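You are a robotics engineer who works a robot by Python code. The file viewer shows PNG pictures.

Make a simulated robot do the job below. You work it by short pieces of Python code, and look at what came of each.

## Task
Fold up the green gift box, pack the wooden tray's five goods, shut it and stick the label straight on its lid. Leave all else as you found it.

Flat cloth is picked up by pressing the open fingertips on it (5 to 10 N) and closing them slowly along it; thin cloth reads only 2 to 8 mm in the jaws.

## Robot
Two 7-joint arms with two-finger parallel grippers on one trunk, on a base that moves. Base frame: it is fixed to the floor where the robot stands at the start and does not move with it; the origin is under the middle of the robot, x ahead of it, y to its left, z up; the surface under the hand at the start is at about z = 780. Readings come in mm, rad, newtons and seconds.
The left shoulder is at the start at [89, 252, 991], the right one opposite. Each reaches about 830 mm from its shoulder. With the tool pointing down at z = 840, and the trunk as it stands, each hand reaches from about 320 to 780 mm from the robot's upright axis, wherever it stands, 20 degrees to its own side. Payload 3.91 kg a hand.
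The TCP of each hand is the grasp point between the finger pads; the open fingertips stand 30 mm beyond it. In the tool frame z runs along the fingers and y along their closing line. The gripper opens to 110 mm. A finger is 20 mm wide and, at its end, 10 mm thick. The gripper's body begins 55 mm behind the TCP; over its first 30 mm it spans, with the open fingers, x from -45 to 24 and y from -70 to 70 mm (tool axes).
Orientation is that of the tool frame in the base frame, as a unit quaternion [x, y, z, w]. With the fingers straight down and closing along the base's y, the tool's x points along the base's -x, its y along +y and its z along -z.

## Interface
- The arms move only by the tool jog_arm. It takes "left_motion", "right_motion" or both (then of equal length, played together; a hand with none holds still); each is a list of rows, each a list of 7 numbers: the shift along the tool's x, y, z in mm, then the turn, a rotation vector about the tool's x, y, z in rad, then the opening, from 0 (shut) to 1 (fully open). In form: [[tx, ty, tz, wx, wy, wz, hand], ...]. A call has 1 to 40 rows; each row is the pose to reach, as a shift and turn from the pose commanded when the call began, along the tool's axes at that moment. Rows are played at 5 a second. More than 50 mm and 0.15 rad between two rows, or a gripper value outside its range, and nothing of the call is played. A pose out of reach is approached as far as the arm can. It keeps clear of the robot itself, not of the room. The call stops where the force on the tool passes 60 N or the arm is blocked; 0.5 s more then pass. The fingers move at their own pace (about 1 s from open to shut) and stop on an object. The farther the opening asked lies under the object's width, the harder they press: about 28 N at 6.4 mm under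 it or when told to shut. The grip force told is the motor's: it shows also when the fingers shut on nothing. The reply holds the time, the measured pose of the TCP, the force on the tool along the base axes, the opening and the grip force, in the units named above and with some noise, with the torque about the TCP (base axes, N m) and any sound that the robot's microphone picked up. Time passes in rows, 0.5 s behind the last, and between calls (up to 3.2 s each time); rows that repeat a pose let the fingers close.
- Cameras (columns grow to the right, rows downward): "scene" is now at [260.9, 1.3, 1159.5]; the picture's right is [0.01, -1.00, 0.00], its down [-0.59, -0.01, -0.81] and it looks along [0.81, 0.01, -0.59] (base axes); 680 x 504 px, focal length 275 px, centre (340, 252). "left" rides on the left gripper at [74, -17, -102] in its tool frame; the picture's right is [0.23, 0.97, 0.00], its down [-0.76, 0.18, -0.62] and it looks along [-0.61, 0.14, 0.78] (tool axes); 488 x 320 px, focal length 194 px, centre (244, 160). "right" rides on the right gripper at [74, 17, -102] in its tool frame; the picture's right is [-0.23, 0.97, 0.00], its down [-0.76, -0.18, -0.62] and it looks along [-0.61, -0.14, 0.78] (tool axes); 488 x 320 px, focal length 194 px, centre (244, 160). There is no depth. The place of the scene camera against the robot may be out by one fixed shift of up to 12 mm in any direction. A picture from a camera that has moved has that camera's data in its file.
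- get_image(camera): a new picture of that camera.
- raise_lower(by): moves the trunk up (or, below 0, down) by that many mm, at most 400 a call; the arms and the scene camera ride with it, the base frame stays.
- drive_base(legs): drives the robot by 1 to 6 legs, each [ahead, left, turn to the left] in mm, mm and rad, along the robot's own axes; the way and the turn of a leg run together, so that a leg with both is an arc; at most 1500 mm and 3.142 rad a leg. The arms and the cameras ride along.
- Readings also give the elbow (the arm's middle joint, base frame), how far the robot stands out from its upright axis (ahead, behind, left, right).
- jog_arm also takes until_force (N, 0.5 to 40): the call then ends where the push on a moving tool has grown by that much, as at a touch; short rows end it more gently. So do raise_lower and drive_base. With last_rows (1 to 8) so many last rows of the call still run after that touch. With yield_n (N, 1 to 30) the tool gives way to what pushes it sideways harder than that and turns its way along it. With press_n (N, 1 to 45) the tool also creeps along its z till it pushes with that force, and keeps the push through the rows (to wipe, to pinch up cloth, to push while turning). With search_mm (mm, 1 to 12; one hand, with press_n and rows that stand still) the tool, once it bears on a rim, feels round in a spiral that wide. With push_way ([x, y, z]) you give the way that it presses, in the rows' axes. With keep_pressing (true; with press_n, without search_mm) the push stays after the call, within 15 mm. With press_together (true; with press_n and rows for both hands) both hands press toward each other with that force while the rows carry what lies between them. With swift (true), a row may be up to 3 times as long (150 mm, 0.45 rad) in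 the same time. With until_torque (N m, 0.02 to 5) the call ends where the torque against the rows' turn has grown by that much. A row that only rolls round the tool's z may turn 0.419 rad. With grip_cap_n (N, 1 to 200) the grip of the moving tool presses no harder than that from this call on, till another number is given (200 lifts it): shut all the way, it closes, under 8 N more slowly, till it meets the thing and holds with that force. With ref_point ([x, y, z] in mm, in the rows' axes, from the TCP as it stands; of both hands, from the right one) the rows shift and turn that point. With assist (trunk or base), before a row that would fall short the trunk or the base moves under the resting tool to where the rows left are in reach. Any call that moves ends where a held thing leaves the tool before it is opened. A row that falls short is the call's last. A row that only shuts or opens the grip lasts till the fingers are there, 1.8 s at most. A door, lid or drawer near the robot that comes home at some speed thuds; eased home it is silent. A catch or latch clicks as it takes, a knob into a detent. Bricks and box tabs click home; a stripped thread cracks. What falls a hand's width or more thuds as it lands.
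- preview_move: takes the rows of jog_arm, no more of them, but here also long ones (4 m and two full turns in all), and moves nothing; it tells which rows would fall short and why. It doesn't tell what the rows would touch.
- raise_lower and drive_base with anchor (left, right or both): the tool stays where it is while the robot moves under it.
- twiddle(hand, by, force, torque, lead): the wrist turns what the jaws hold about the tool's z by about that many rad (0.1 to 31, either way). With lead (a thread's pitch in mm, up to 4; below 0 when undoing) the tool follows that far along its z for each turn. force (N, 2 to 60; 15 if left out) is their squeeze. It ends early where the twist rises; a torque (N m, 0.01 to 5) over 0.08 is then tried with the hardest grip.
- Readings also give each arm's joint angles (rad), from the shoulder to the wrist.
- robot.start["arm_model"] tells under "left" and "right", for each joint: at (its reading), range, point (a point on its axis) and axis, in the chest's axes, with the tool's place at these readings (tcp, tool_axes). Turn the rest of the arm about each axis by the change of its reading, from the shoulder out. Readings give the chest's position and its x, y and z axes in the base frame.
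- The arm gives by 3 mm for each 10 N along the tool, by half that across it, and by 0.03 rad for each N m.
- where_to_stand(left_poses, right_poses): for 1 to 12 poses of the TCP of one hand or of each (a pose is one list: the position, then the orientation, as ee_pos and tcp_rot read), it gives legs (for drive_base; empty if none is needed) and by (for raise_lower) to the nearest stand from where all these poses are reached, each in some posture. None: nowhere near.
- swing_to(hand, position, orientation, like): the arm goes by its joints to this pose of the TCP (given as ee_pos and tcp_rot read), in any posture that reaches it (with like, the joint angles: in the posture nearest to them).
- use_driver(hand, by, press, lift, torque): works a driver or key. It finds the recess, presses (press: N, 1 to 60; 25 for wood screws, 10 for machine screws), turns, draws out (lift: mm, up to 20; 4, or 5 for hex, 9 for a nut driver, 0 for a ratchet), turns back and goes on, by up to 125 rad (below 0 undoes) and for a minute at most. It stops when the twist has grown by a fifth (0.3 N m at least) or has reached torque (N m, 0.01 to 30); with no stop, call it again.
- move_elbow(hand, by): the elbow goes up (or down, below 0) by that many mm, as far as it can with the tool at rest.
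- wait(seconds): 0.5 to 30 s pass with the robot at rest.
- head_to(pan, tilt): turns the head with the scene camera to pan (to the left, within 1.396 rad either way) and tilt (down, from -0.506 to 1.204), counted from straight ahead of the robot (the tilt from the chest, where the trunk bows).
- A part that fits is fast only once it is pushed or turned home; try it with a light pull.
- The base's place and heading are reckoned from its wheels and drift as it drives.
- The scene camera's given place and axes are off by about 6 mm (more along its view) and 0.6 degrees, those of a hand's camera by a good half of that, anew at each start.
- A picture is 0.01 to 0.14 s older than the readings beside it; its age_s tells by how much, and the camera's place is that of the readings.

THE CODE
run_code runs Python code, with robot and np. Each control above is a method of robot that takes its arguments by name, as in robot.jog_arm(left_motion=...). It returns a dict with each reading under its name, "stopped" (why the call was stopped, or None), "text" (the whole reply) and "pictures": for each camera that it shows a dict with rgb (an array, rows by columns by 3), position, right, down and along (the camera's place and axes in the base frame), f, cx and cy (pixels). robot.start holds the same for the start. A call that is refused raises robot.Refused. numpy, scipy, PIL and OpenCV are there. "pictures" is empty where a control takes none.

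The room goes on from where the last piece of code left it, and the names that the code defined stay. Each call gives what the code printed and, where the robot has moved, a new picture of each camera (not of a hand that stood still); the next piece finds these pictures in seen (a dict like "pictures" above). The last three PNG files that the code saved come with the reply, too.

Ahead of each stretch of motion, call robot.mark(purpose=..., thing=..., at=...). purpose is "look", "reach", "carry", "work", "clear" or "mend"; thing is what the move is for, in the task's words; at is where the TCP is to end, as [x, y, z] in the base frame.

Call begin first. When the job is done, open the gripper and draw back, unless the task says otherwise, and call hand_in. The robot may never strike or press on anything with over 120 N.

Request:
begin()

```text
The code runs in /workdir/runs/start0.
clock: 0.0
left_ee_pos: [439.6, 269.4, 990.7]
left_tcp_rot: [0.0, 1.0, 0.001, 0.0]
left_ft_force: [0.2, 0.4, 1.0]
left_torque: [0.0, 0.02, 0.0]
left_grip_width: 110.1
left_grasp_force: 0.1
left_joint angles: [2.381, 0.949, -1.173, 1.993, 1.915, -2.011, 1.145]
left_elbow: [297.2, 506.3, 1042.1]
right_ee_pos: [491.0, -89.9, 950.5]
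right_tcp_rot: [-0.001, 1.0, 0.0, 0.001]
right_ft_force: [0.5, -0.7, -0.2]
right_torque: [-0.02, 0.04, -0.01]
right_grip_width: 110.0
right_grasp_force: 0.0
right_joint angles: [2.215, 0.396, -1.127, 1.747, -1.475, 2.011, -1.768]
right_elbow: [409.2, -354.7, 1007.8]
trunk travel left (down, up): [-250.0, 264.0]
robot x, y, heading: [-1.2, 3.1, 0.0]
stands out: [535.0, 321.0, 581.0, 427.0]
chest position: [72.5, -0.7, 1003.7]
chest axes: [[0.8068, 0.0, -0.5908], [0.0, 1.0, 0.0], [0.5908, 0.0, 0.8068]]
head pan, tilt: [0.012, 0.634]
at 0 s; pictures: scene, right, left
```

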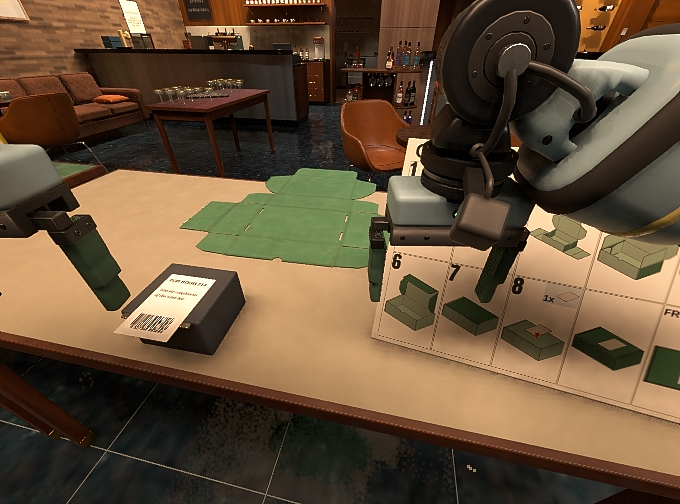

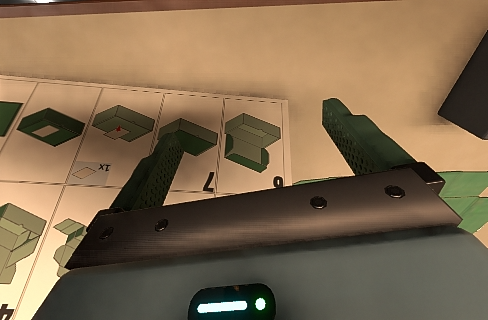

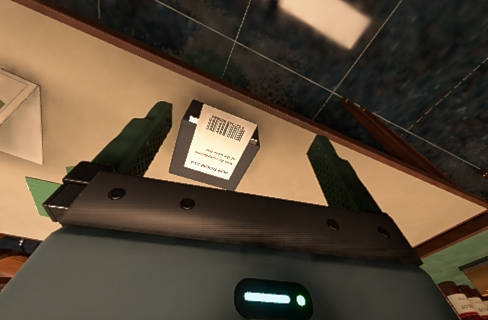

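```python
from PIL import Image
import json
s=robot.start
print(s.keys())
print(s['text'])
for k,v in s['pictures'].items():
    print(k,{a:b for a,b in v.items() if a!='rgb'})
print(json.dumps(s['arm_model'],default=lambda x:np.asarray(x).tolist()))
im=Image.fromarray(s['pictures']['scene']['rgb'])
im.resize((1700,1260),Image.LANCZOS).save('s0.png')
print([a for a in dir(robot) if not a.startswith('_')])
```

```text
dict_keys(['stopped', 'text', 'clock', 'left_ee_pos', 'left_tcp_rot', 'left_ft_force', 'left_torque', 'left_grip_width', 'left_grasp_force', 'left_joint angles', 'left_elbow', 'right_ee_pos', 'right_tcp_rot', 'right_ft_force', 'right_torque', 'right_grip_width', 'right_grasp_force', 'right_joint angles', 'right_elbow', 'trunk travel left (down, up)', 'robot x, y, heading', 'stands out', 'chest position', 'chest axes', 'head pan, tilt', 'pictures', 'arm_model'])
clock: 0.0
left_ee_pos: [439.6, 269.4, 990.7]
left_tcp_rot: [0.0, 1.0, 0.001, 0.0]
left_ft_force: [0.2, 0.4, 1.0]
left_torque: [0.0, 0.02, 0.0]
left_grip_width: 110.1
left_grasp_force: 0.1
left_joint angles: [2.381, 0.949, -1.173, 1.993, 1.915, -2.011, 1.145]
left_elbow: [297.2, 506.3, 1042.1]
right_ee_pos: [491.0, -89.9, 950.5]
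right_tcp_rot: [-0.001, 1.0, 0.0, 0.001]
right_ft_force: [0.5, -0.7, -0.2]
right_torque: [-0.02, 0.04, -0.01]
right_grip_width: 110.0
right_grasp_force: 0.0
right_joint angles: [2.215, 0.396, -1.127, 1.747, -1.475, 2.011, -1.768]
right_elbow: [409.2, -354.7, 1007.8]
trunk travel left (down, up): [-250.0, 264.0]
robot x, y, heading: [-1.2, 3.1, 0.0]
stands out: [535.0, 321.0, 581.0, 427.0]
chest position: [72.5, -0.7, 1003.7]
chest axes: [[0.8068, 0.0, -0.5908], [0.0, 1.0, 0.0], [0.5908, 0.0, 0.8068]]
head pan, tilt: [0.012, 0.634]
scene {'position': array([ 260.9,    1.3, 1159.5]), 'right': array([ 0.0129, -0.9999,  0.    ]), 'down': array([-0.5926, -0.0077, -0.8055]), 'along': array([ 0.8054,  0.0104, -0.5926]), 'f': 274.8, 'cx': 340.0, 'cy': 252.0, 'age_s': 0.086}
right {'position': array([ 416.4,  -72.9, 1053.5]), 'right': array([ 2.271e-01,  9.739e-01, -3.000e-04]), 'down': array([ 0.7616, -0.1774,  0.6233]), 'along': array([ 0.607 , -0.1418, -0.782 ]), 'f': 194.4, 'cx': 244.0, 'cy': 160.0, 'age_s': 0.084}
left {'position': array([ 366.5,  251.7, 1093.3]), 'right': array([-0.2284,  0.9735, -0.0013]), 'down': array([0.7614, 0.1795, 0.623 ]), 'along': array([ 0.6067,  0.1412, -0.7823]), 'f': 194.4, 'cx': 244.0, 'cy': 160.0, 'age_s': 0.074}
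{"left": {"at": [2.38011, 0.94894, -1.17373, 1.99352, 1.91445, -2.0101, 1.14476], "range": [[-1.15192, 2.96706], [-0.40143, 2.56563], [-2.56563, 2.56563], [0.03491, 2.51327], [-2.86234, 2.86234], [-2.00713, 2.00713], [-3.00197, 3.00197]], "point": [[20.0, 182.0, 0.0], [20.0, 252.0, 0.0], [60.1, 333.2, 42.1], [160.9, 506.4, 164.6], [179.8, 441.1, 241.6], [190.6, 269.1, 359.7], [223.1, 269.1, 315.3]], "axis": [[0.0, -1.0, 0.0], [-0.7238, 0.0, 0.69], [-0.4019, -0.8128, -0.4216], [0.8844, -0.2253, -0.4087], [-0.0515, 0.8233, -0.5652], [-0.7347, -0.4146, -0.537], [-0.5904, 0.0007, 0.8071]], "slides": [false, false, false, false, false, false, false], "tcp": [302.8, 269.0, 206.4], "tool_axes": [[-0.8071, -0.0014, -0.5904], [-0.0007, 1.0, -0.0014], [0.5904, -0.0007, -0.8071]]}, "right": {"at": [2.21535, 0.39584, -1.12696, 1.74655, -1.47533, 2.00992, -1.76749], "range": [[-1.15192, 2.96706], [-0.40143, 2.56563], [-2.56563, 2.56563], [0.03491, 2.51327], [-2.86234, 2.86234], [-2.00713, 2.00713], [-3.00197, 3.00197]], "point": [[20.0, -182.0, 0.0], [20.0, -252.0, 0.0], [93.6, -290.5, 55.4], [266.1, -355.3, 201.1], [277.2, -275.1, 264.3], [254.5, -89.6, 357.7], [287.0, -89.6, 313.4]], "axis": [[0.0, -1.0, 0.0], [0.6009, 0.0, -0.7993], [0.7375, -0.3856, 0.5544], [-0.675, -0.3962, 0.6224], [-0.1089, 0.8878, 0.4471], [-0.7907, 0.1952, -0.5802], [0.5915, -0.0004, -0.8063]], "slides": [false, false, false, false, false, false, false], "tcp": [366.9, -89.7, 204.5], "tool_axes": [[-0.8063, -0.0001, -0.5915], [0.0001, 1.0, -0.0004], [0.5915, -0.0004, -0.8063]]}}
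['Refused', 'start']
at 0 s; pictures: s0.png
```

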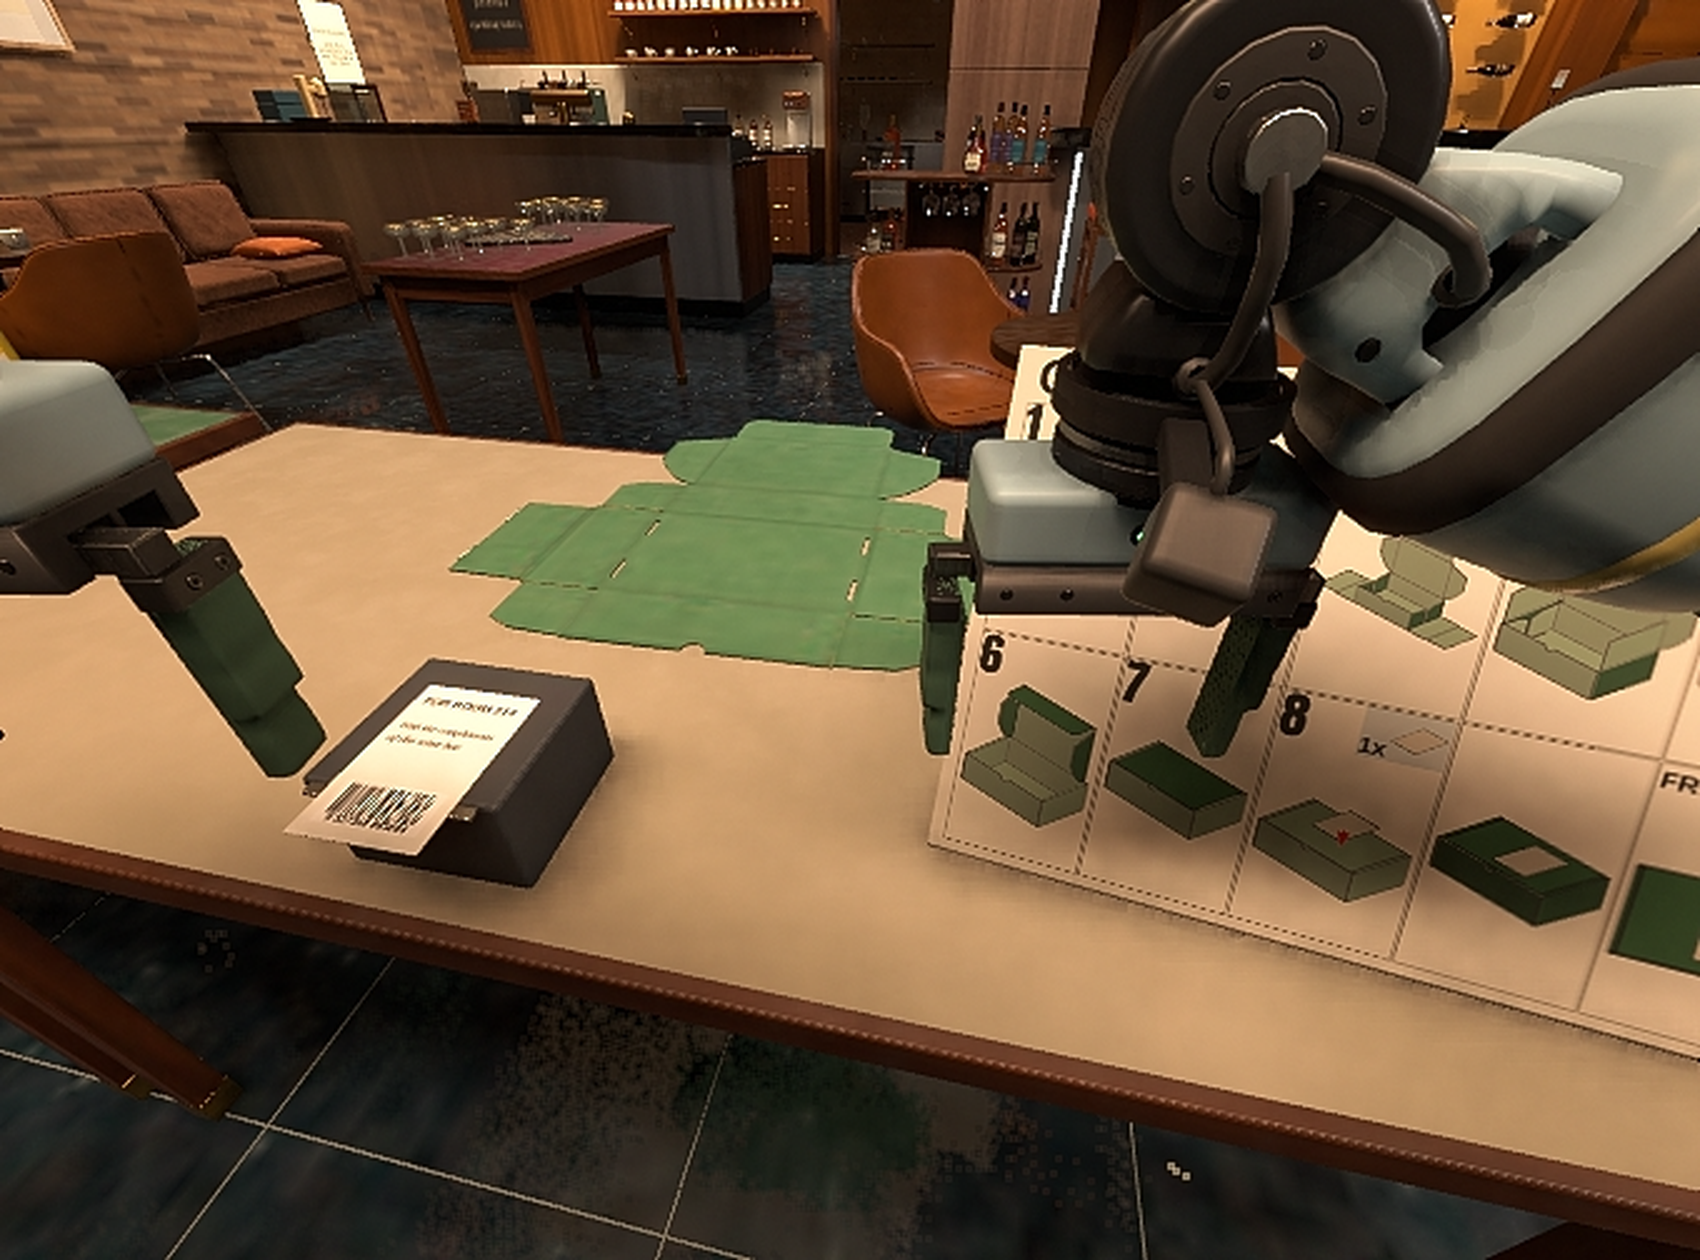

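```python
from scipy.spatial.transform import Rotation as Rot
import cv2
np.set_printoptions(precision=1,suppress=True,linewidth=160)
def ray(p,u,v):
    d=np.array(p['along'])+np.array(p['right'])*(u-p['cx'])/p['f']+np.array(p['down'])*(v-p['cy'])/p['f']
    return np.array(p['position'],float),d/np.linalg.norm(d)
def onz(p,u,v,z=780):
    o,d=ray(p,u,v); return o+d*(z-o[2])/d[2]
def proj(p,X):
    X=np.asarray(X,float)-p['position']
    z=X@p['along']; return np.stack([p['cx']+p['f']*(X@p['right'])/z,p['cy']+p['f']*(X@p['down'])/z],-1)
def tri(obs):
    A=np.zeros((3,3));b=np.zeros(3)
    for p,u,v in obs:
        o,d=ray(p,u,v);M=np.eye(3)-np.outer(d,d);A+=M;b+=M@o
    X=np.linalg.solve(A,b)
    return X,[np.round(proj(p,X)-[u,v],1).tolist() for p,u,v in obs]
def crop(p,box,k,name,grid=0):
    im=Image.fromarray(p['rgb']).crop(box); im=im.resize((int(im.width*k),int(im.height*k)),Image.BICUBIC)
    if grid:
        a=np.array(im)
        for u in range(-(-box[0]//grid)*grid,box[2],grid):
            x=int((u+0.5-box[0])*k); cv2.line(a,(x,0),(x,10),(255,255,0),1); cv2.putText(a,str(u),(x+2,22),0,0.45,(255,255,0),1)
            for v in range(-(-box[1]//grid)*grid,box[3],grid):
                y=int((v+0.5-box[1])*k); cv2.circle(a,(x,y),1,(255,255,0),-1)
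        for v in range(-(-box[1]//grid)*grid,box[3],grid):
            y=int((v+0.5-box[1])*k); cv2.line(a,(0,y),(10,y),(255,255,0),1); cv2.putText(a,str(v),(12,y+4),0,0.45,(255,255,0),1)
        im=Image.fromarray(a)
    im.save(name)
P0=s['pictures']['scene']
for n,(u,v) in dict(fl=(196,248),notch=(277,259),fr=(366,267),lflap=(180,228),lflap2=(210,201),lidtl=(298,168),lidtr=(357,172),card=(372,337),tab_near1=(0,340),tab_near2=(680,478),disp=(212,354),tabfar=(118,169)).items():
    print(n,onz(P0,u,v))
robot.mark(purpose="look",thing="wooden tray and instruction card",at=[491,-90,950])
r=robot.head_to(pan=-0.8,tilt=0.55)
print(r['text'])
```

```text
fl [788.3 350.5 780. ]
notch [748.2 149.5 780. ]
fr [722.5 -49.2 780. ]
lflap [878.3 432.4 780. ]
lflap2 [1039.7  416.6  780. ]
lidtl [1339.6  182.7  780. ]
lidtr [1298.1  -50.9  780. ]
card [542.  -47.6 780. ]
tab_near1 [528.5 556.8 780. ]
tab_near2 [ 361.9 -371.6  780. ]
disp [507.5 202.8 780. ]
tabfar [1319.   892.7  780. ]
clock: 1.5
left_ee_pos: [439.6, 269.4, 990.7]
left_tcp_rot: [0.0, 1.0, 0.001, 0.0]
left_ft_force: [-0.1, -0.2, -0.3]
left_torque: [0.0, 0.01, -0.01]
left_grip_width: 110.1
left_grasp_force: 0.0
left_joint angles: [2.381, 0.949, -1.173, 1.993, 1.915, -2.011, 1.145]
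left_elbow: [297.2, 506.3, 1042.1]
right_ee_pos: [491.0, -89.9, 950.5]
right_tcp_rot: [-0.001, 1.0, 0.0, 0.001]
right_ft_force: [-0.5, -0.1, 1.0]
right_torque: [-0.03, 0.01, 0.0]
right_grip_width: 110.0
right_grasp_force: 0.0
right_joint angles: [2.215, 0.396, -1.127, 1.747, -1.475, 2.011, -1.768]
right_elbow: [409.2, -354.7, 1007.8]
trunk travel left (down, up): [-250.0, 264.0]
robot x, y, heading: [-1.2, 3.1, 0.0]
stands out: [535.0, 321.0, 581.0, 427.0]
chest position: [72.5, -0.7, 1003.7]
chest axes: [[0.8068, 0.0, -0.5908], [0.0, 1.0, 0.0], [0.5908, 0.0, 0.8068]]
head pan, tilt: [-0.798, 0.55]
at 2 s; pictures: scene
```

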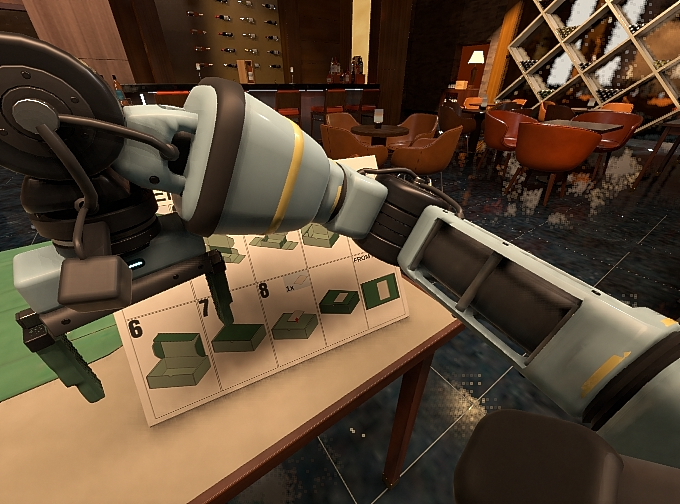

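```python
PR=seen['scene']
robot.mark(purpose="look",thing="wooden tray",at=[440,269,991])
r=robot.head_to(pan=0.85,tilt=0.5)
```

```text
at 4 s; pictures: scene
```

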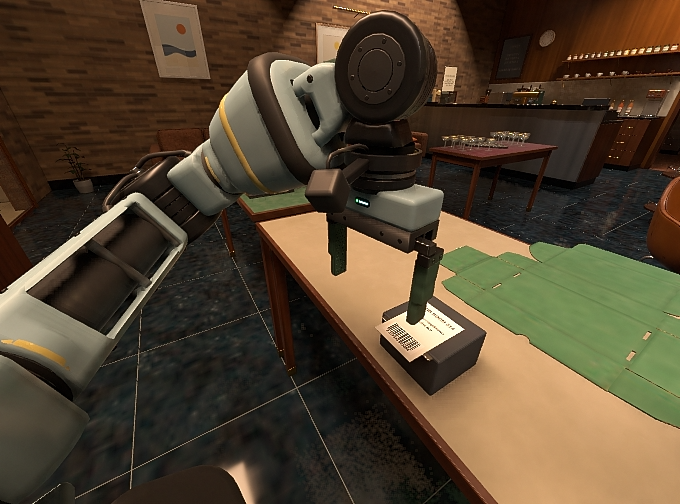

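```python
PL=seen['scene']
print(PL['position'],PR['position'])
for n,(u,v) in dict(corner=(258,223),edge=(497,503),far=(443,213),disp=(430,394),disp2=(476,362)).items(): print(n,onz(PL,u,v))
for n,(u,v) in dict(corner=(456,320),edge=(190,503),cardL=(149,427),cardR=(409,316)).items(): print(n,onz(PR,u,v))
print(tri([(P0,372,337),(PR,149,427),(s['pictures']['right'],287,99)]))
print(tri([(P0,114,333),(PL,375,327),(s['pictures']['left'],204,104)]))
print(tri([(P0,166,342),(PL,410,362),(s['pictures']['left'],204,104)]))
crop(PR,(100,130,480,440),4,'a.png')
crop(s['pictures']['right'],(0,60,320,300),4,'b.png')
crop(PL,(340,180,680,440),4,'c.png')
```

```text
[ 229.6   80.1 1173.6] [ 232.6  -75.1 1168.2]
corner [625.9 990.7 780. ]
edge [450.8  65.7 780. ]
far [1235.6  593.6  780. ]
disp [509.1 188.5 780. ]
disp2 [620.5 169.3 780. ]
corner [ 340.1 -504.5  780. ]
edge [427.1 -41.2 780. ]
cardL [545.8 -33.4 780. ]
cardR [ 410.7 -450.5  780. ]
(array([515.6, -40.7, 817.7]), [[-1.5, -0.9], [2.9, -2.2], [0.7, -1.4]])
(array([434.6, 236.4, 929.4]), [[-3.6, -1.5], [6.1, 0.6], [4.9, -5.5]])
(array([473.8, 221. , 857.5]), [[5.0, -0.1], [-5.7, -3.5], [-2.9, -0.0]])
at 4 s; pictures: a.png, b.png, c.png
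```

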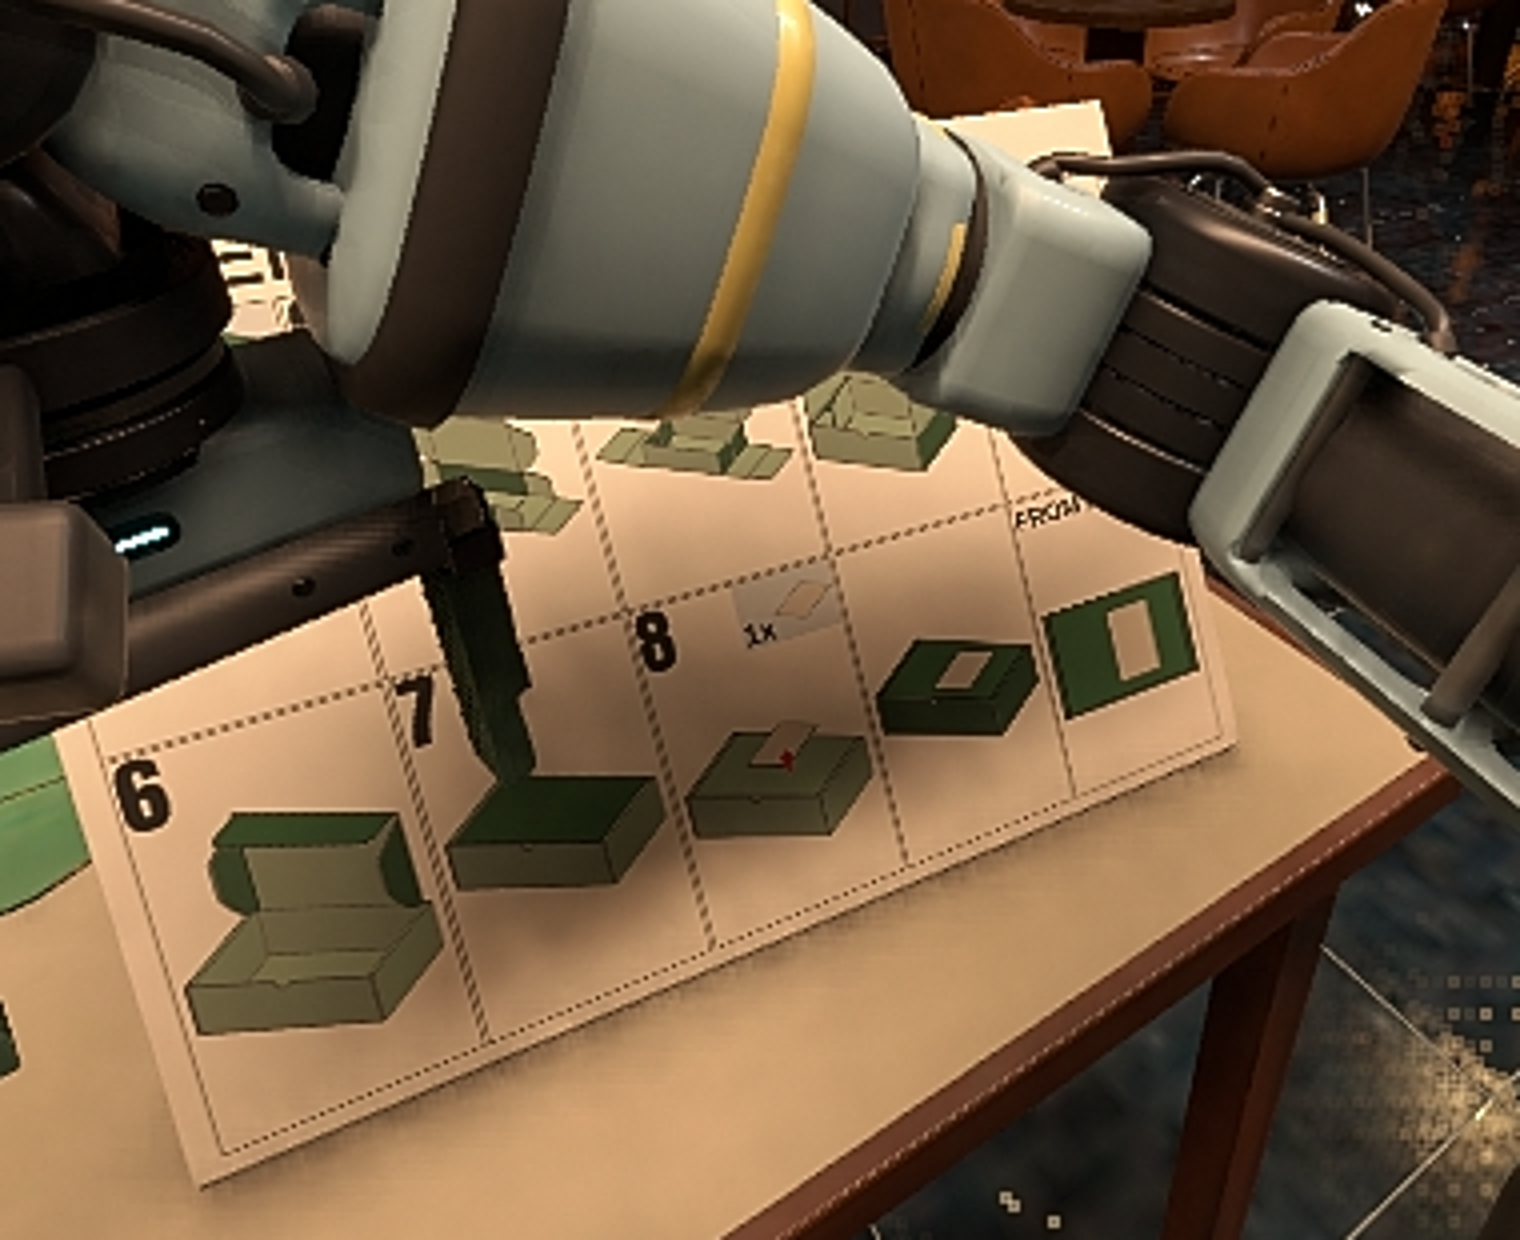

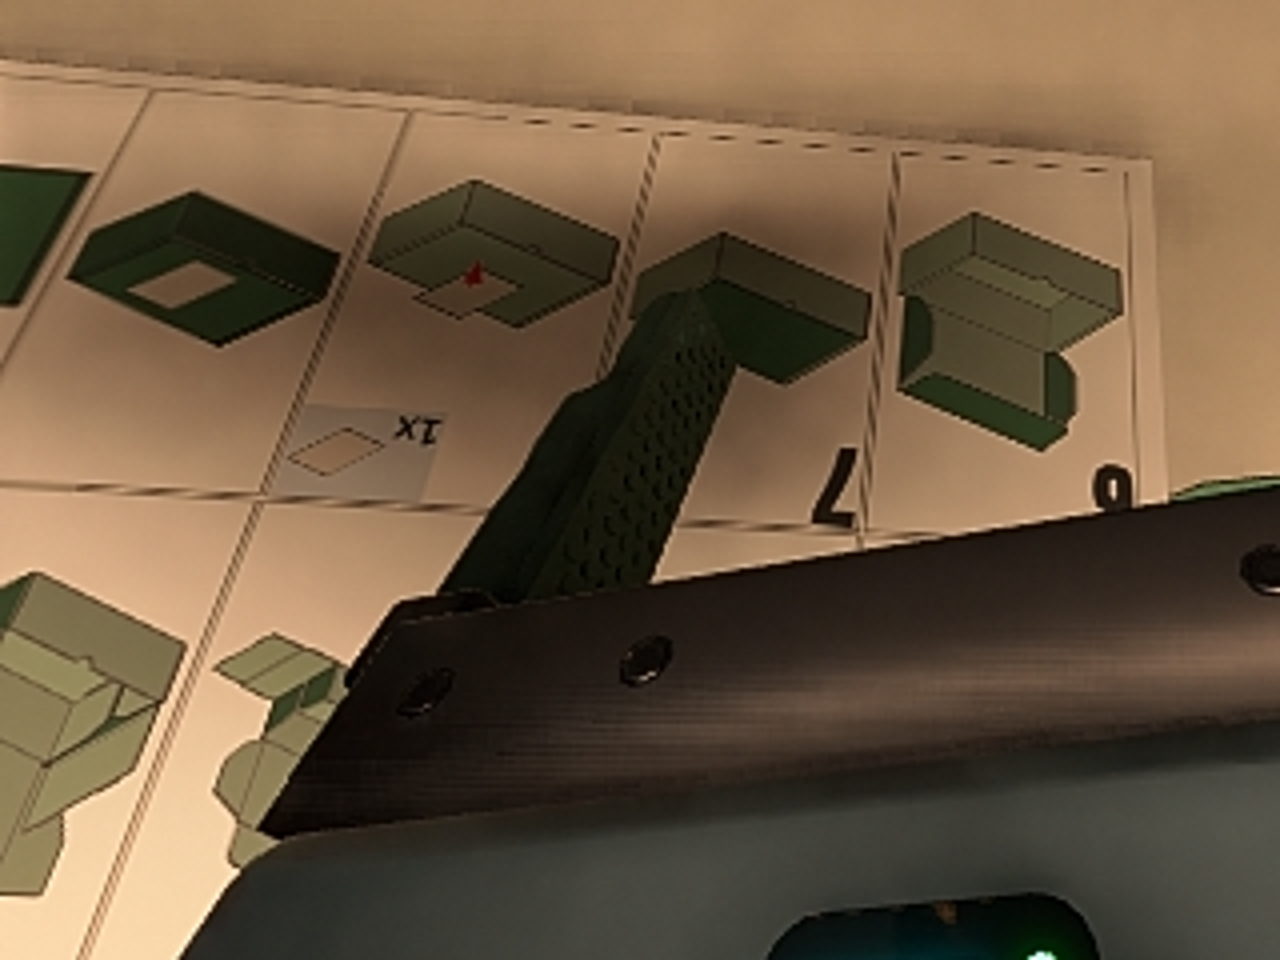

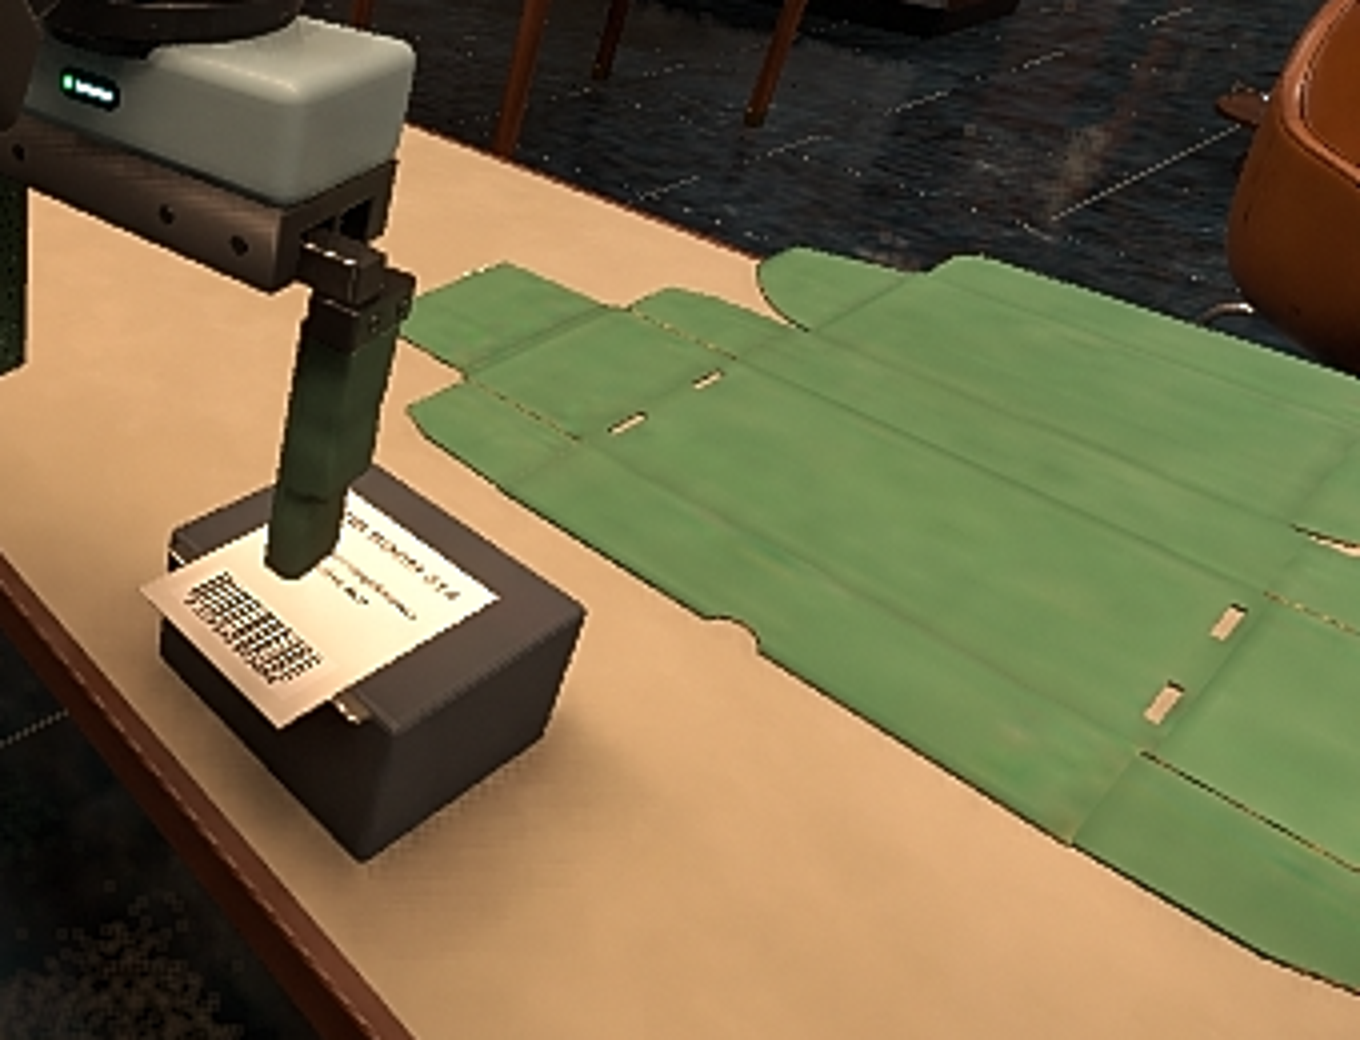

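```python
robot.mark(purpose="look",thing="wooden tray and instruction card",at=[491,-90,1200])
r=robot.raise_lower(by=250)
print(r['text'])
r=robot.head_to(pan=-0.35,tilt=0.45)
print(r['text'])
```

```text
clock: 7.2
left_ee_pos: [440.7, 270.3, 1239.9]
left_tcp_rot: [0.0, 1.0, 0.0, 0.001]
left_ft_force: [-0.3, 0.4, 0.0]
left_torque: [-0.01, -0.03, 0.04]
left_grip_width: 110.1
left_grasp_force: 0.0
left_joint angles: [1.913, 0.829, -1.215, 1.73, 1.759, -2.009, 0.963]
left_elbow: [259.7, 477.2, 1293.3]
right_ee_pos: [490.7, -90.1, 1201.5]
right_tcp_rot: [-0.001, 1.0, -0.001, 0.0]
right_ft_force: [0.3, -0.4, 0.5]
right_torque: [0.01, -0.02, 0.04]
right_grip_width: 110.0
right_grasp_force: 0.1
right_joint angles: [1.848, 0.339, -1.253, 1.438, -1.534, 1.925, -2.023]
right_elbow: [339.6, -334.8, 1284.1]
trunk travel left (down, up): [-500.0, 14.0]
robot x, y, heading: [-1.1, 3.1, 0.0]
stands out: [540.0, 280.0, 555.0, 411.0]
chest position: [-2.3, 0.3, 1250.5]
chest axes: [[0.9817, 0.0, -0.1906], [0.0, 1.0, -0.0001], [0.1906, 0.0, 0.9817]]
head pan, tilt: [0.85, 0.499]
clock: 9.0
left_ee_pos: [440.0, 270.3, 1239.7]
left_tcp_rot: [-0.001, 1.0, -0.001, -0.001]
left_ft_force: [0.5, -0.6, 0.3]
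left_torque: [0.02, 0.0, -0.01]
left_grip_width: 110.1
left_grasp_force: 0.0
left_joint angles: [1.913, 0.827, -1.215, 1.726, 1.765, -2.014, 0.963]
left_elbow: [257.1, 481.8, 1293.0]
right_ee_pos: [489.9, -89.5, 1199.9]
right_tcp_rot: [-0.001, 1.0, -0.001, 0.001]
right_ft_force: [-0.8, 0.2, -0.1]
right_torque: [0.01, 0.01, 0.01]
right_grip_width: 110.0
right_grasp_force: 0.0
right_joint angles: [1.848, 0.339, -1.253, 1.442, -1.534, 1.925, -2.021]
right_elbow: [339.6, -334.8, 1284.1]
trunk travel left (down, up): [-500.0, 14.0]
robot x, y, heading: [-1.2, 3.1, 0.0]
stands out: [539.0, 280.0, 554.0, 411.0]
chest position: [-3.3, 0.4, 1250.3]
chest axes: [[0.9818, 0.0, -0.1901], [0.0, 1.0, 0.0], [0.1901, 0.0, 0.9818]]
head pan, tilt: [-0.351, 0.45]
at 9 s; pictures: scene, right, left
```

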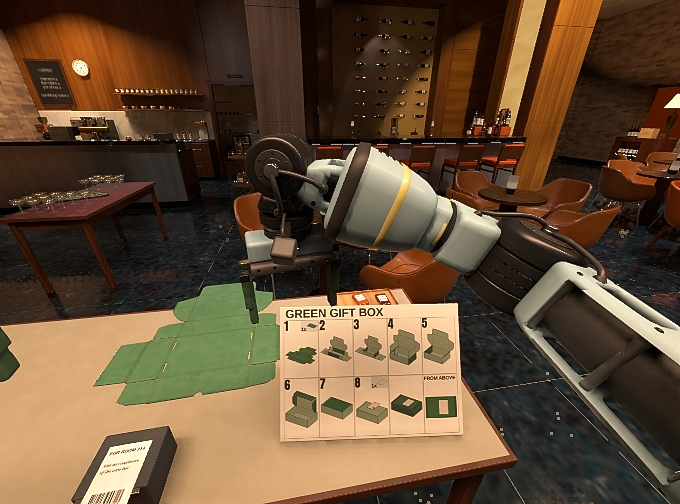

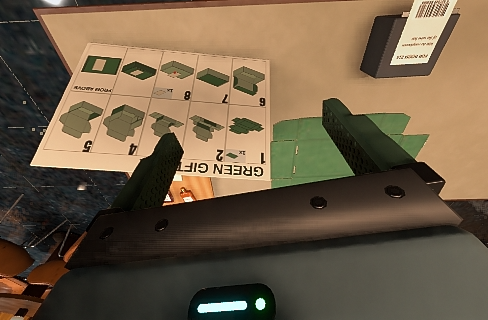

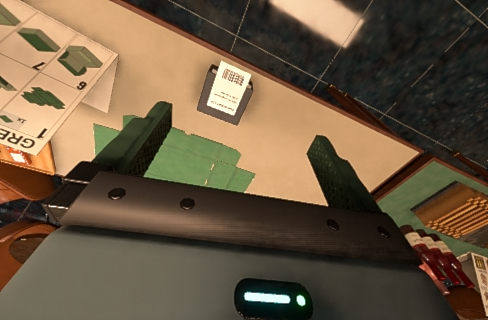

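```python
P1=seen['scene'];R1=seen['right'];L1=seen['left']
print(P1['position'],P1['along'])
crop(P1,(270,280,480,450),7,'a.png')
crop(P1,(80,270,300,420),6,'b.png',grid=20)
crop(R1,(20,0,488,220),3.4,'c.png',grid=40)
```

```text
[ 133.2  -37.1 1452.8] [ 0.8 -0.3 -0.4]
at 9 s; pictures: a.png, b.png, c.png
```

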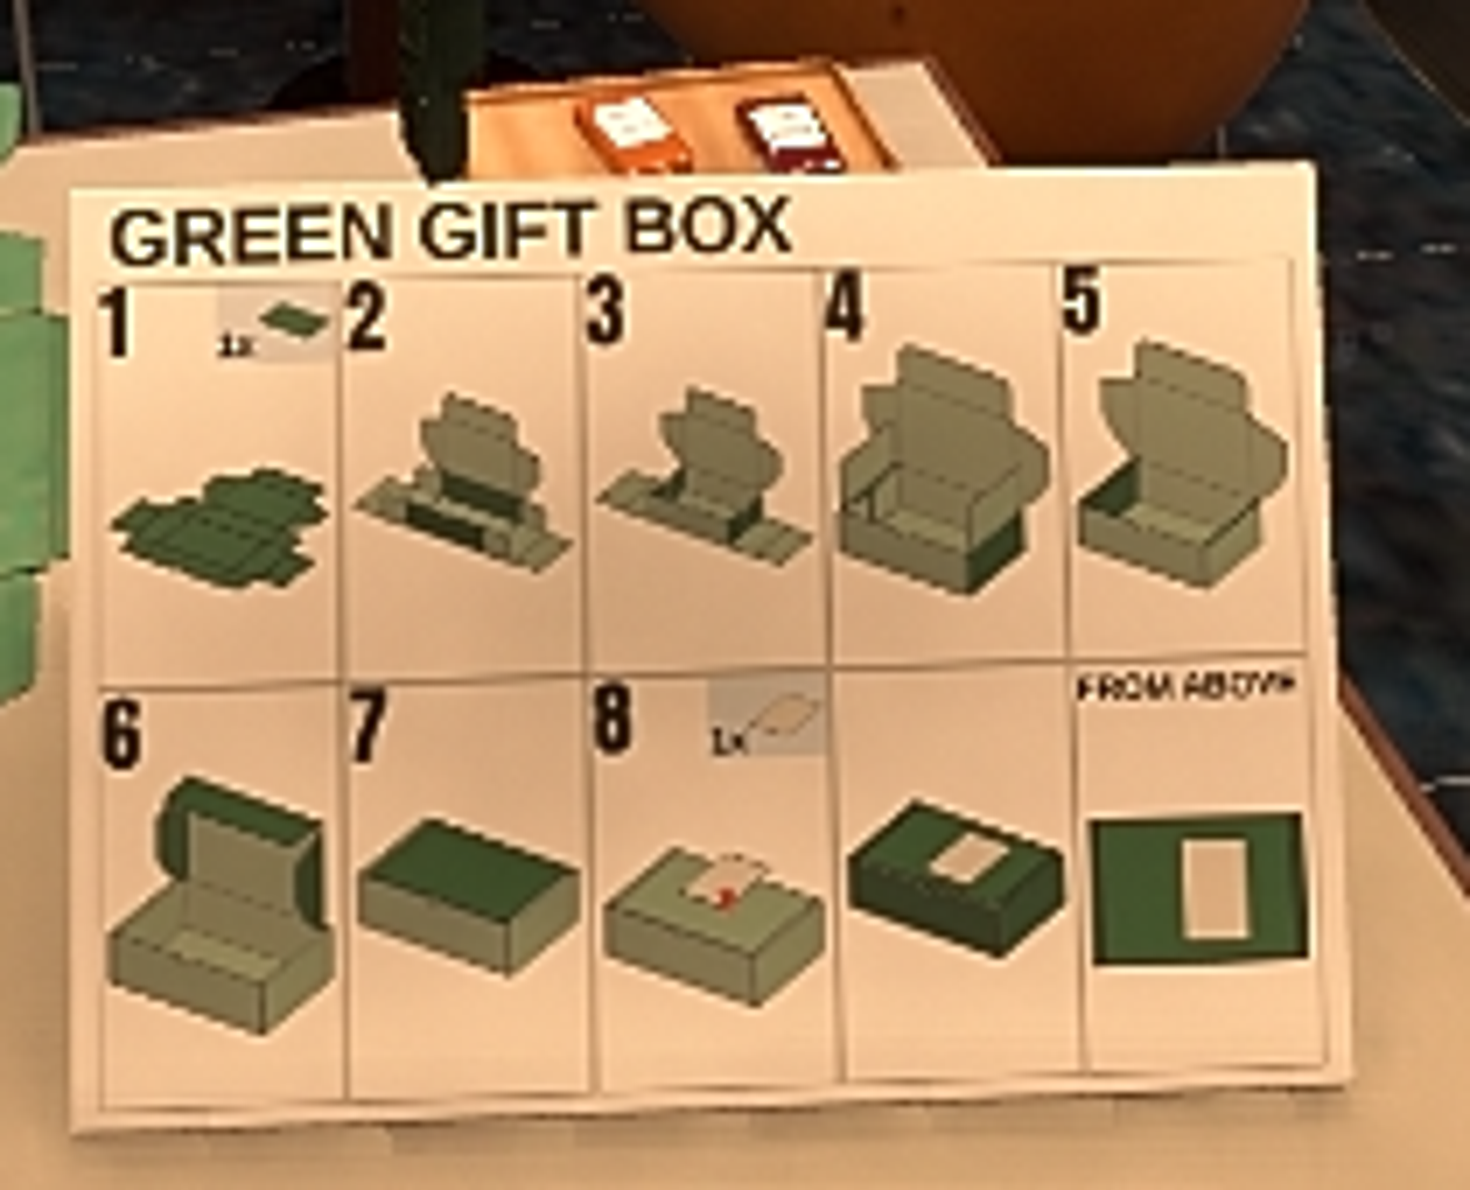

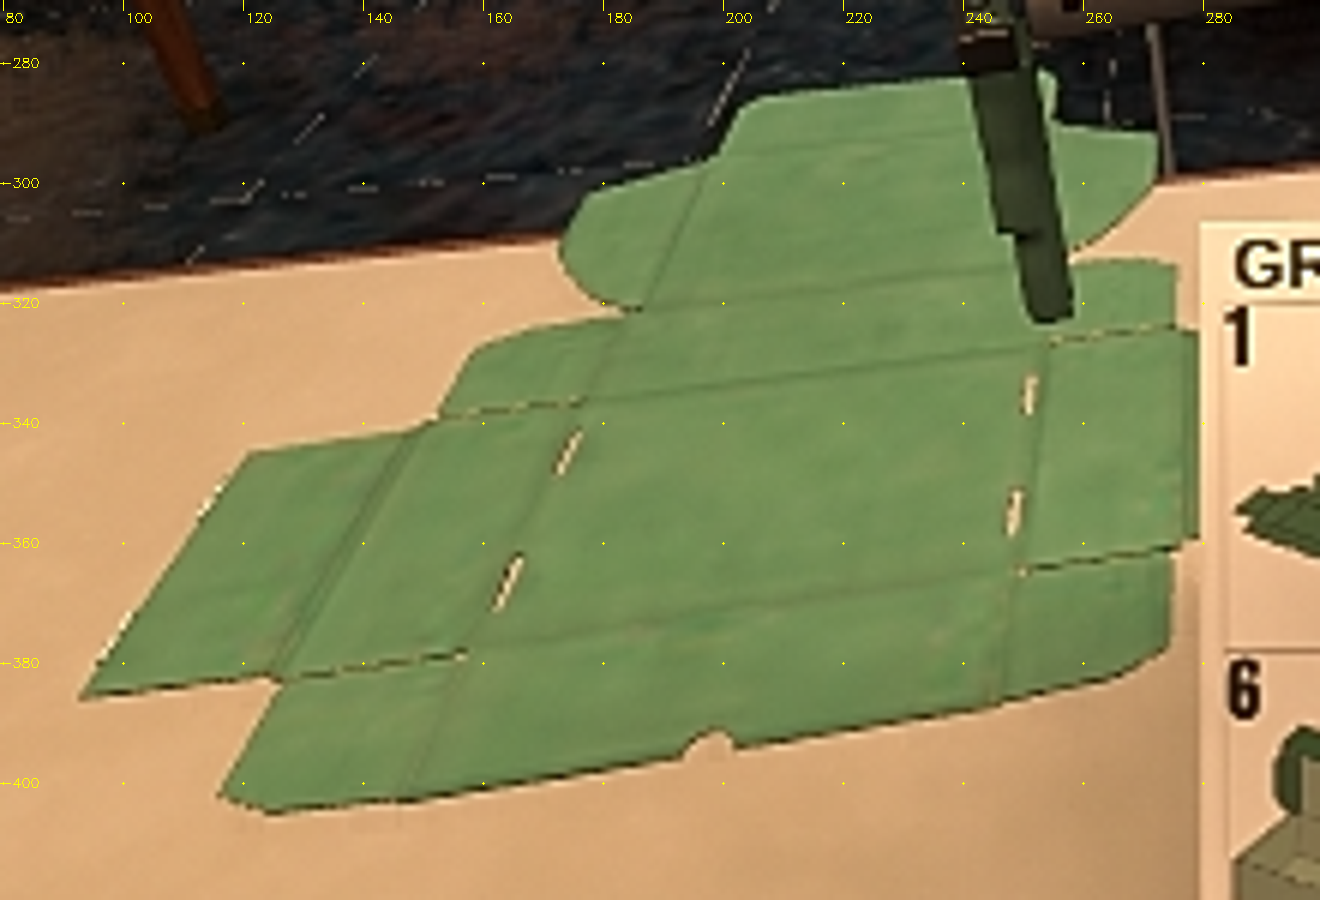

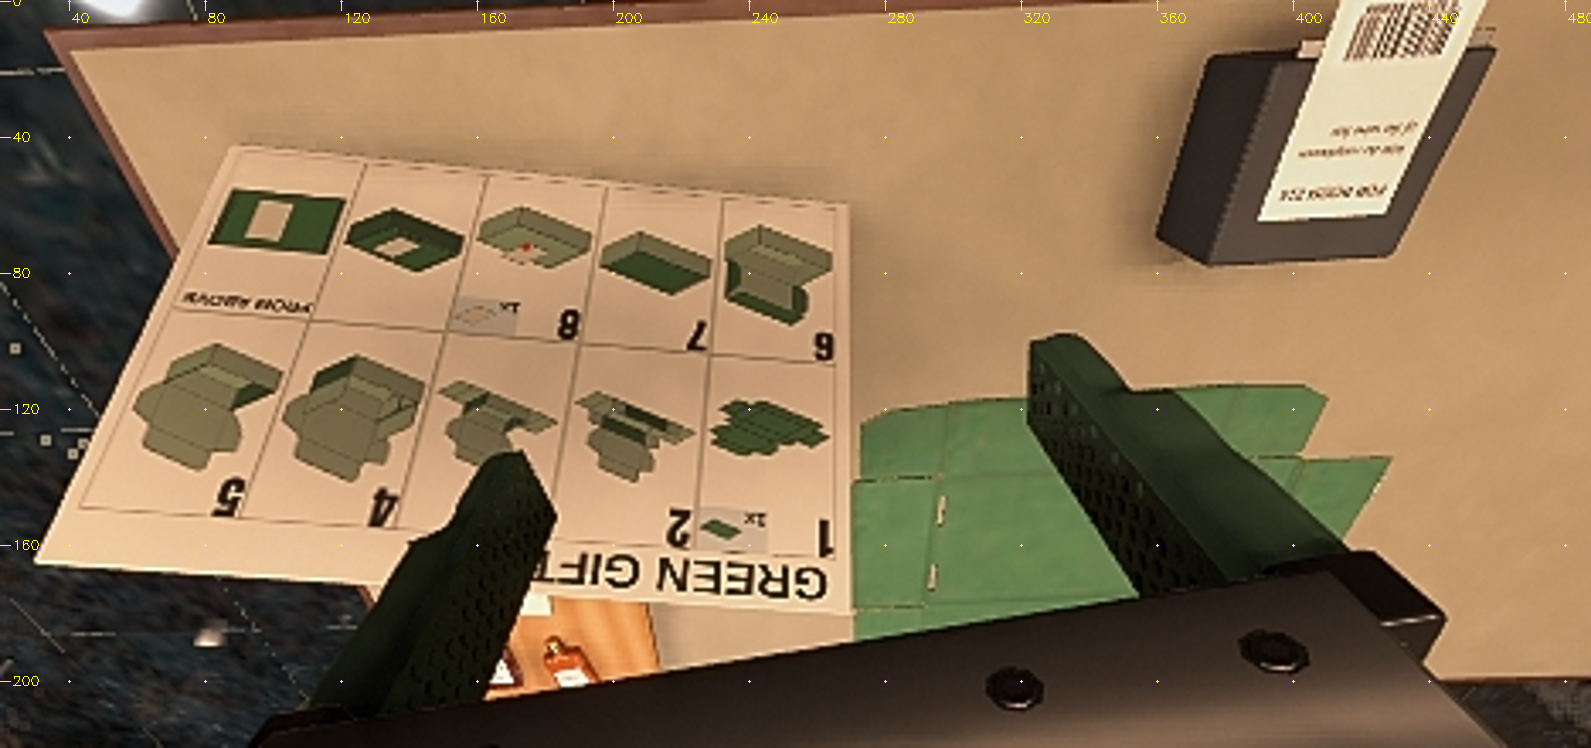

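```python
crop(P0,(170,160,400,280),7,'a.png',grid=20)
crop(L1,(0,20,300,220),5,'c.png',grid=20)
def c4(x,y): return (340+x/4-0.5,180+y/4-0.5)
def b6(x,y): return (80+x/6-0.5,270+y/6-0.5)
def r34(x,y): return (20+x/3.4-0.5,y/3.4-0.5)
def s25(x,y): return (x/2.5-0.5,y/2.5-0.5)
print('slotLn',tri([(P0,*s25(618,568)),(PL,*c4(627,423)),(P1,*b6(508,584))]))
print('slotLf',tri([(P0,*s25(652,527)),(PL,*c4(707,380)),(P1,*b6(568,451))]))
print('slotRn',tri([(P0,*s25(853,590)),(PL,*c4(1162,703)),(P1,*b6(1015,512)),(R1,*r34(941,510))]))
print('slotRf',tri([(P0,*s25(865,545)),(PL,*c4(1227,622)),(P1,*b6(1030,394)),(R1,*r34(933,577))]))
print('notch',tri([(P0,*s25(694,645)),(PL,*c4(742,620)),(P1,*b6(712,731))]))
print('lflapn',tri([(P0,*s25(450,570)),(P1,*b6(79,697)),(R1,*r34(1391,457))]))
print('lflapf',tri([(P0,*s25(527,503)),(P1,*b6(250,453)),(PL,*c4(503,263))]))
print('cardTL',tri([(P0,*s25(1021,346)),(P1,270+70/7-.5,280+188/7-.5),(R1,*r34(856,612))]))
print('cardTR',tri([(PR,100+1098/4-.5,130+100/4-.5),(P1,270+1313/7-.5,280+163/7-.5),(R1,*r34(35,562))]))
print('cardBL',tri([(P0,*s25(929,843)),(P1,270+72/7-.5,280+1132/7-.5),(R1,*r34(849,203))]))
print('cardBR',tri([(PR,100+1238/4-.5,130+745/4-.5),(P1,270+1352/7-.5,280+1082/7-.5),(R1,*r34(231,146))]))
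```

```text
slotLn (array([837.7, 236.8, 809.8]), [[0.3, 0.1], [-2.3, -2.5], [2.4, 0.4]])
slotLf (array([927.6, 225.4, 806.9]), [[0.6, 0.3], [-2.3, -2.7], [2.1, 0.6]])
slotRn (array([797.8,   6.4, 811.6]), [[0.1, 0.2], [-2.6, -3.8], [2.0, 0.7], [0.3, -0.1]])
slotRf (array([878.3,  -6.1, 813.5]), [[0.5, 0.4], [-2.3, -3.7], [1.7, 1.0], [0.4, 0.2]])
notch (array([712.2, 137.1, 814.2]), [[0.2, -0.8], [-2.8, -2.6], [2.3, 0.8]])
lflapn (array([848.1, 412.9, 796.1]), [[0.2, 1.3], [3.0, 0.2], [3.6, 1.1]])
lflapf (array([988.3, 385.7, 804.5]), [[0.9, 0.4], [1.8, 0.3], [-1.7, -2.0]])
cardTL (array([ 659.1,  -83.2, 1064.2]), [[-2.5, -1.7], [0.4, 1.6], [-1.6, 1.1]])
cardTR (array([ 541.3, -478.1, 1058. ]), [[0.3, 1.8], [-1.8, 0.8], [-4.6, 2.1]])
cardBL (array([527. , -39.7, 802.6]), [[-2.4, -0.7], [1.1, -0.4], [-0.7, -0.4]])
cardBR (array([ 402.9, -436.6,  794.3]), [[0.5, 0.6], [-1.0, -0.1], [-0.9, 0.4]])
at 9 s; pictures: a.png, c.png
```

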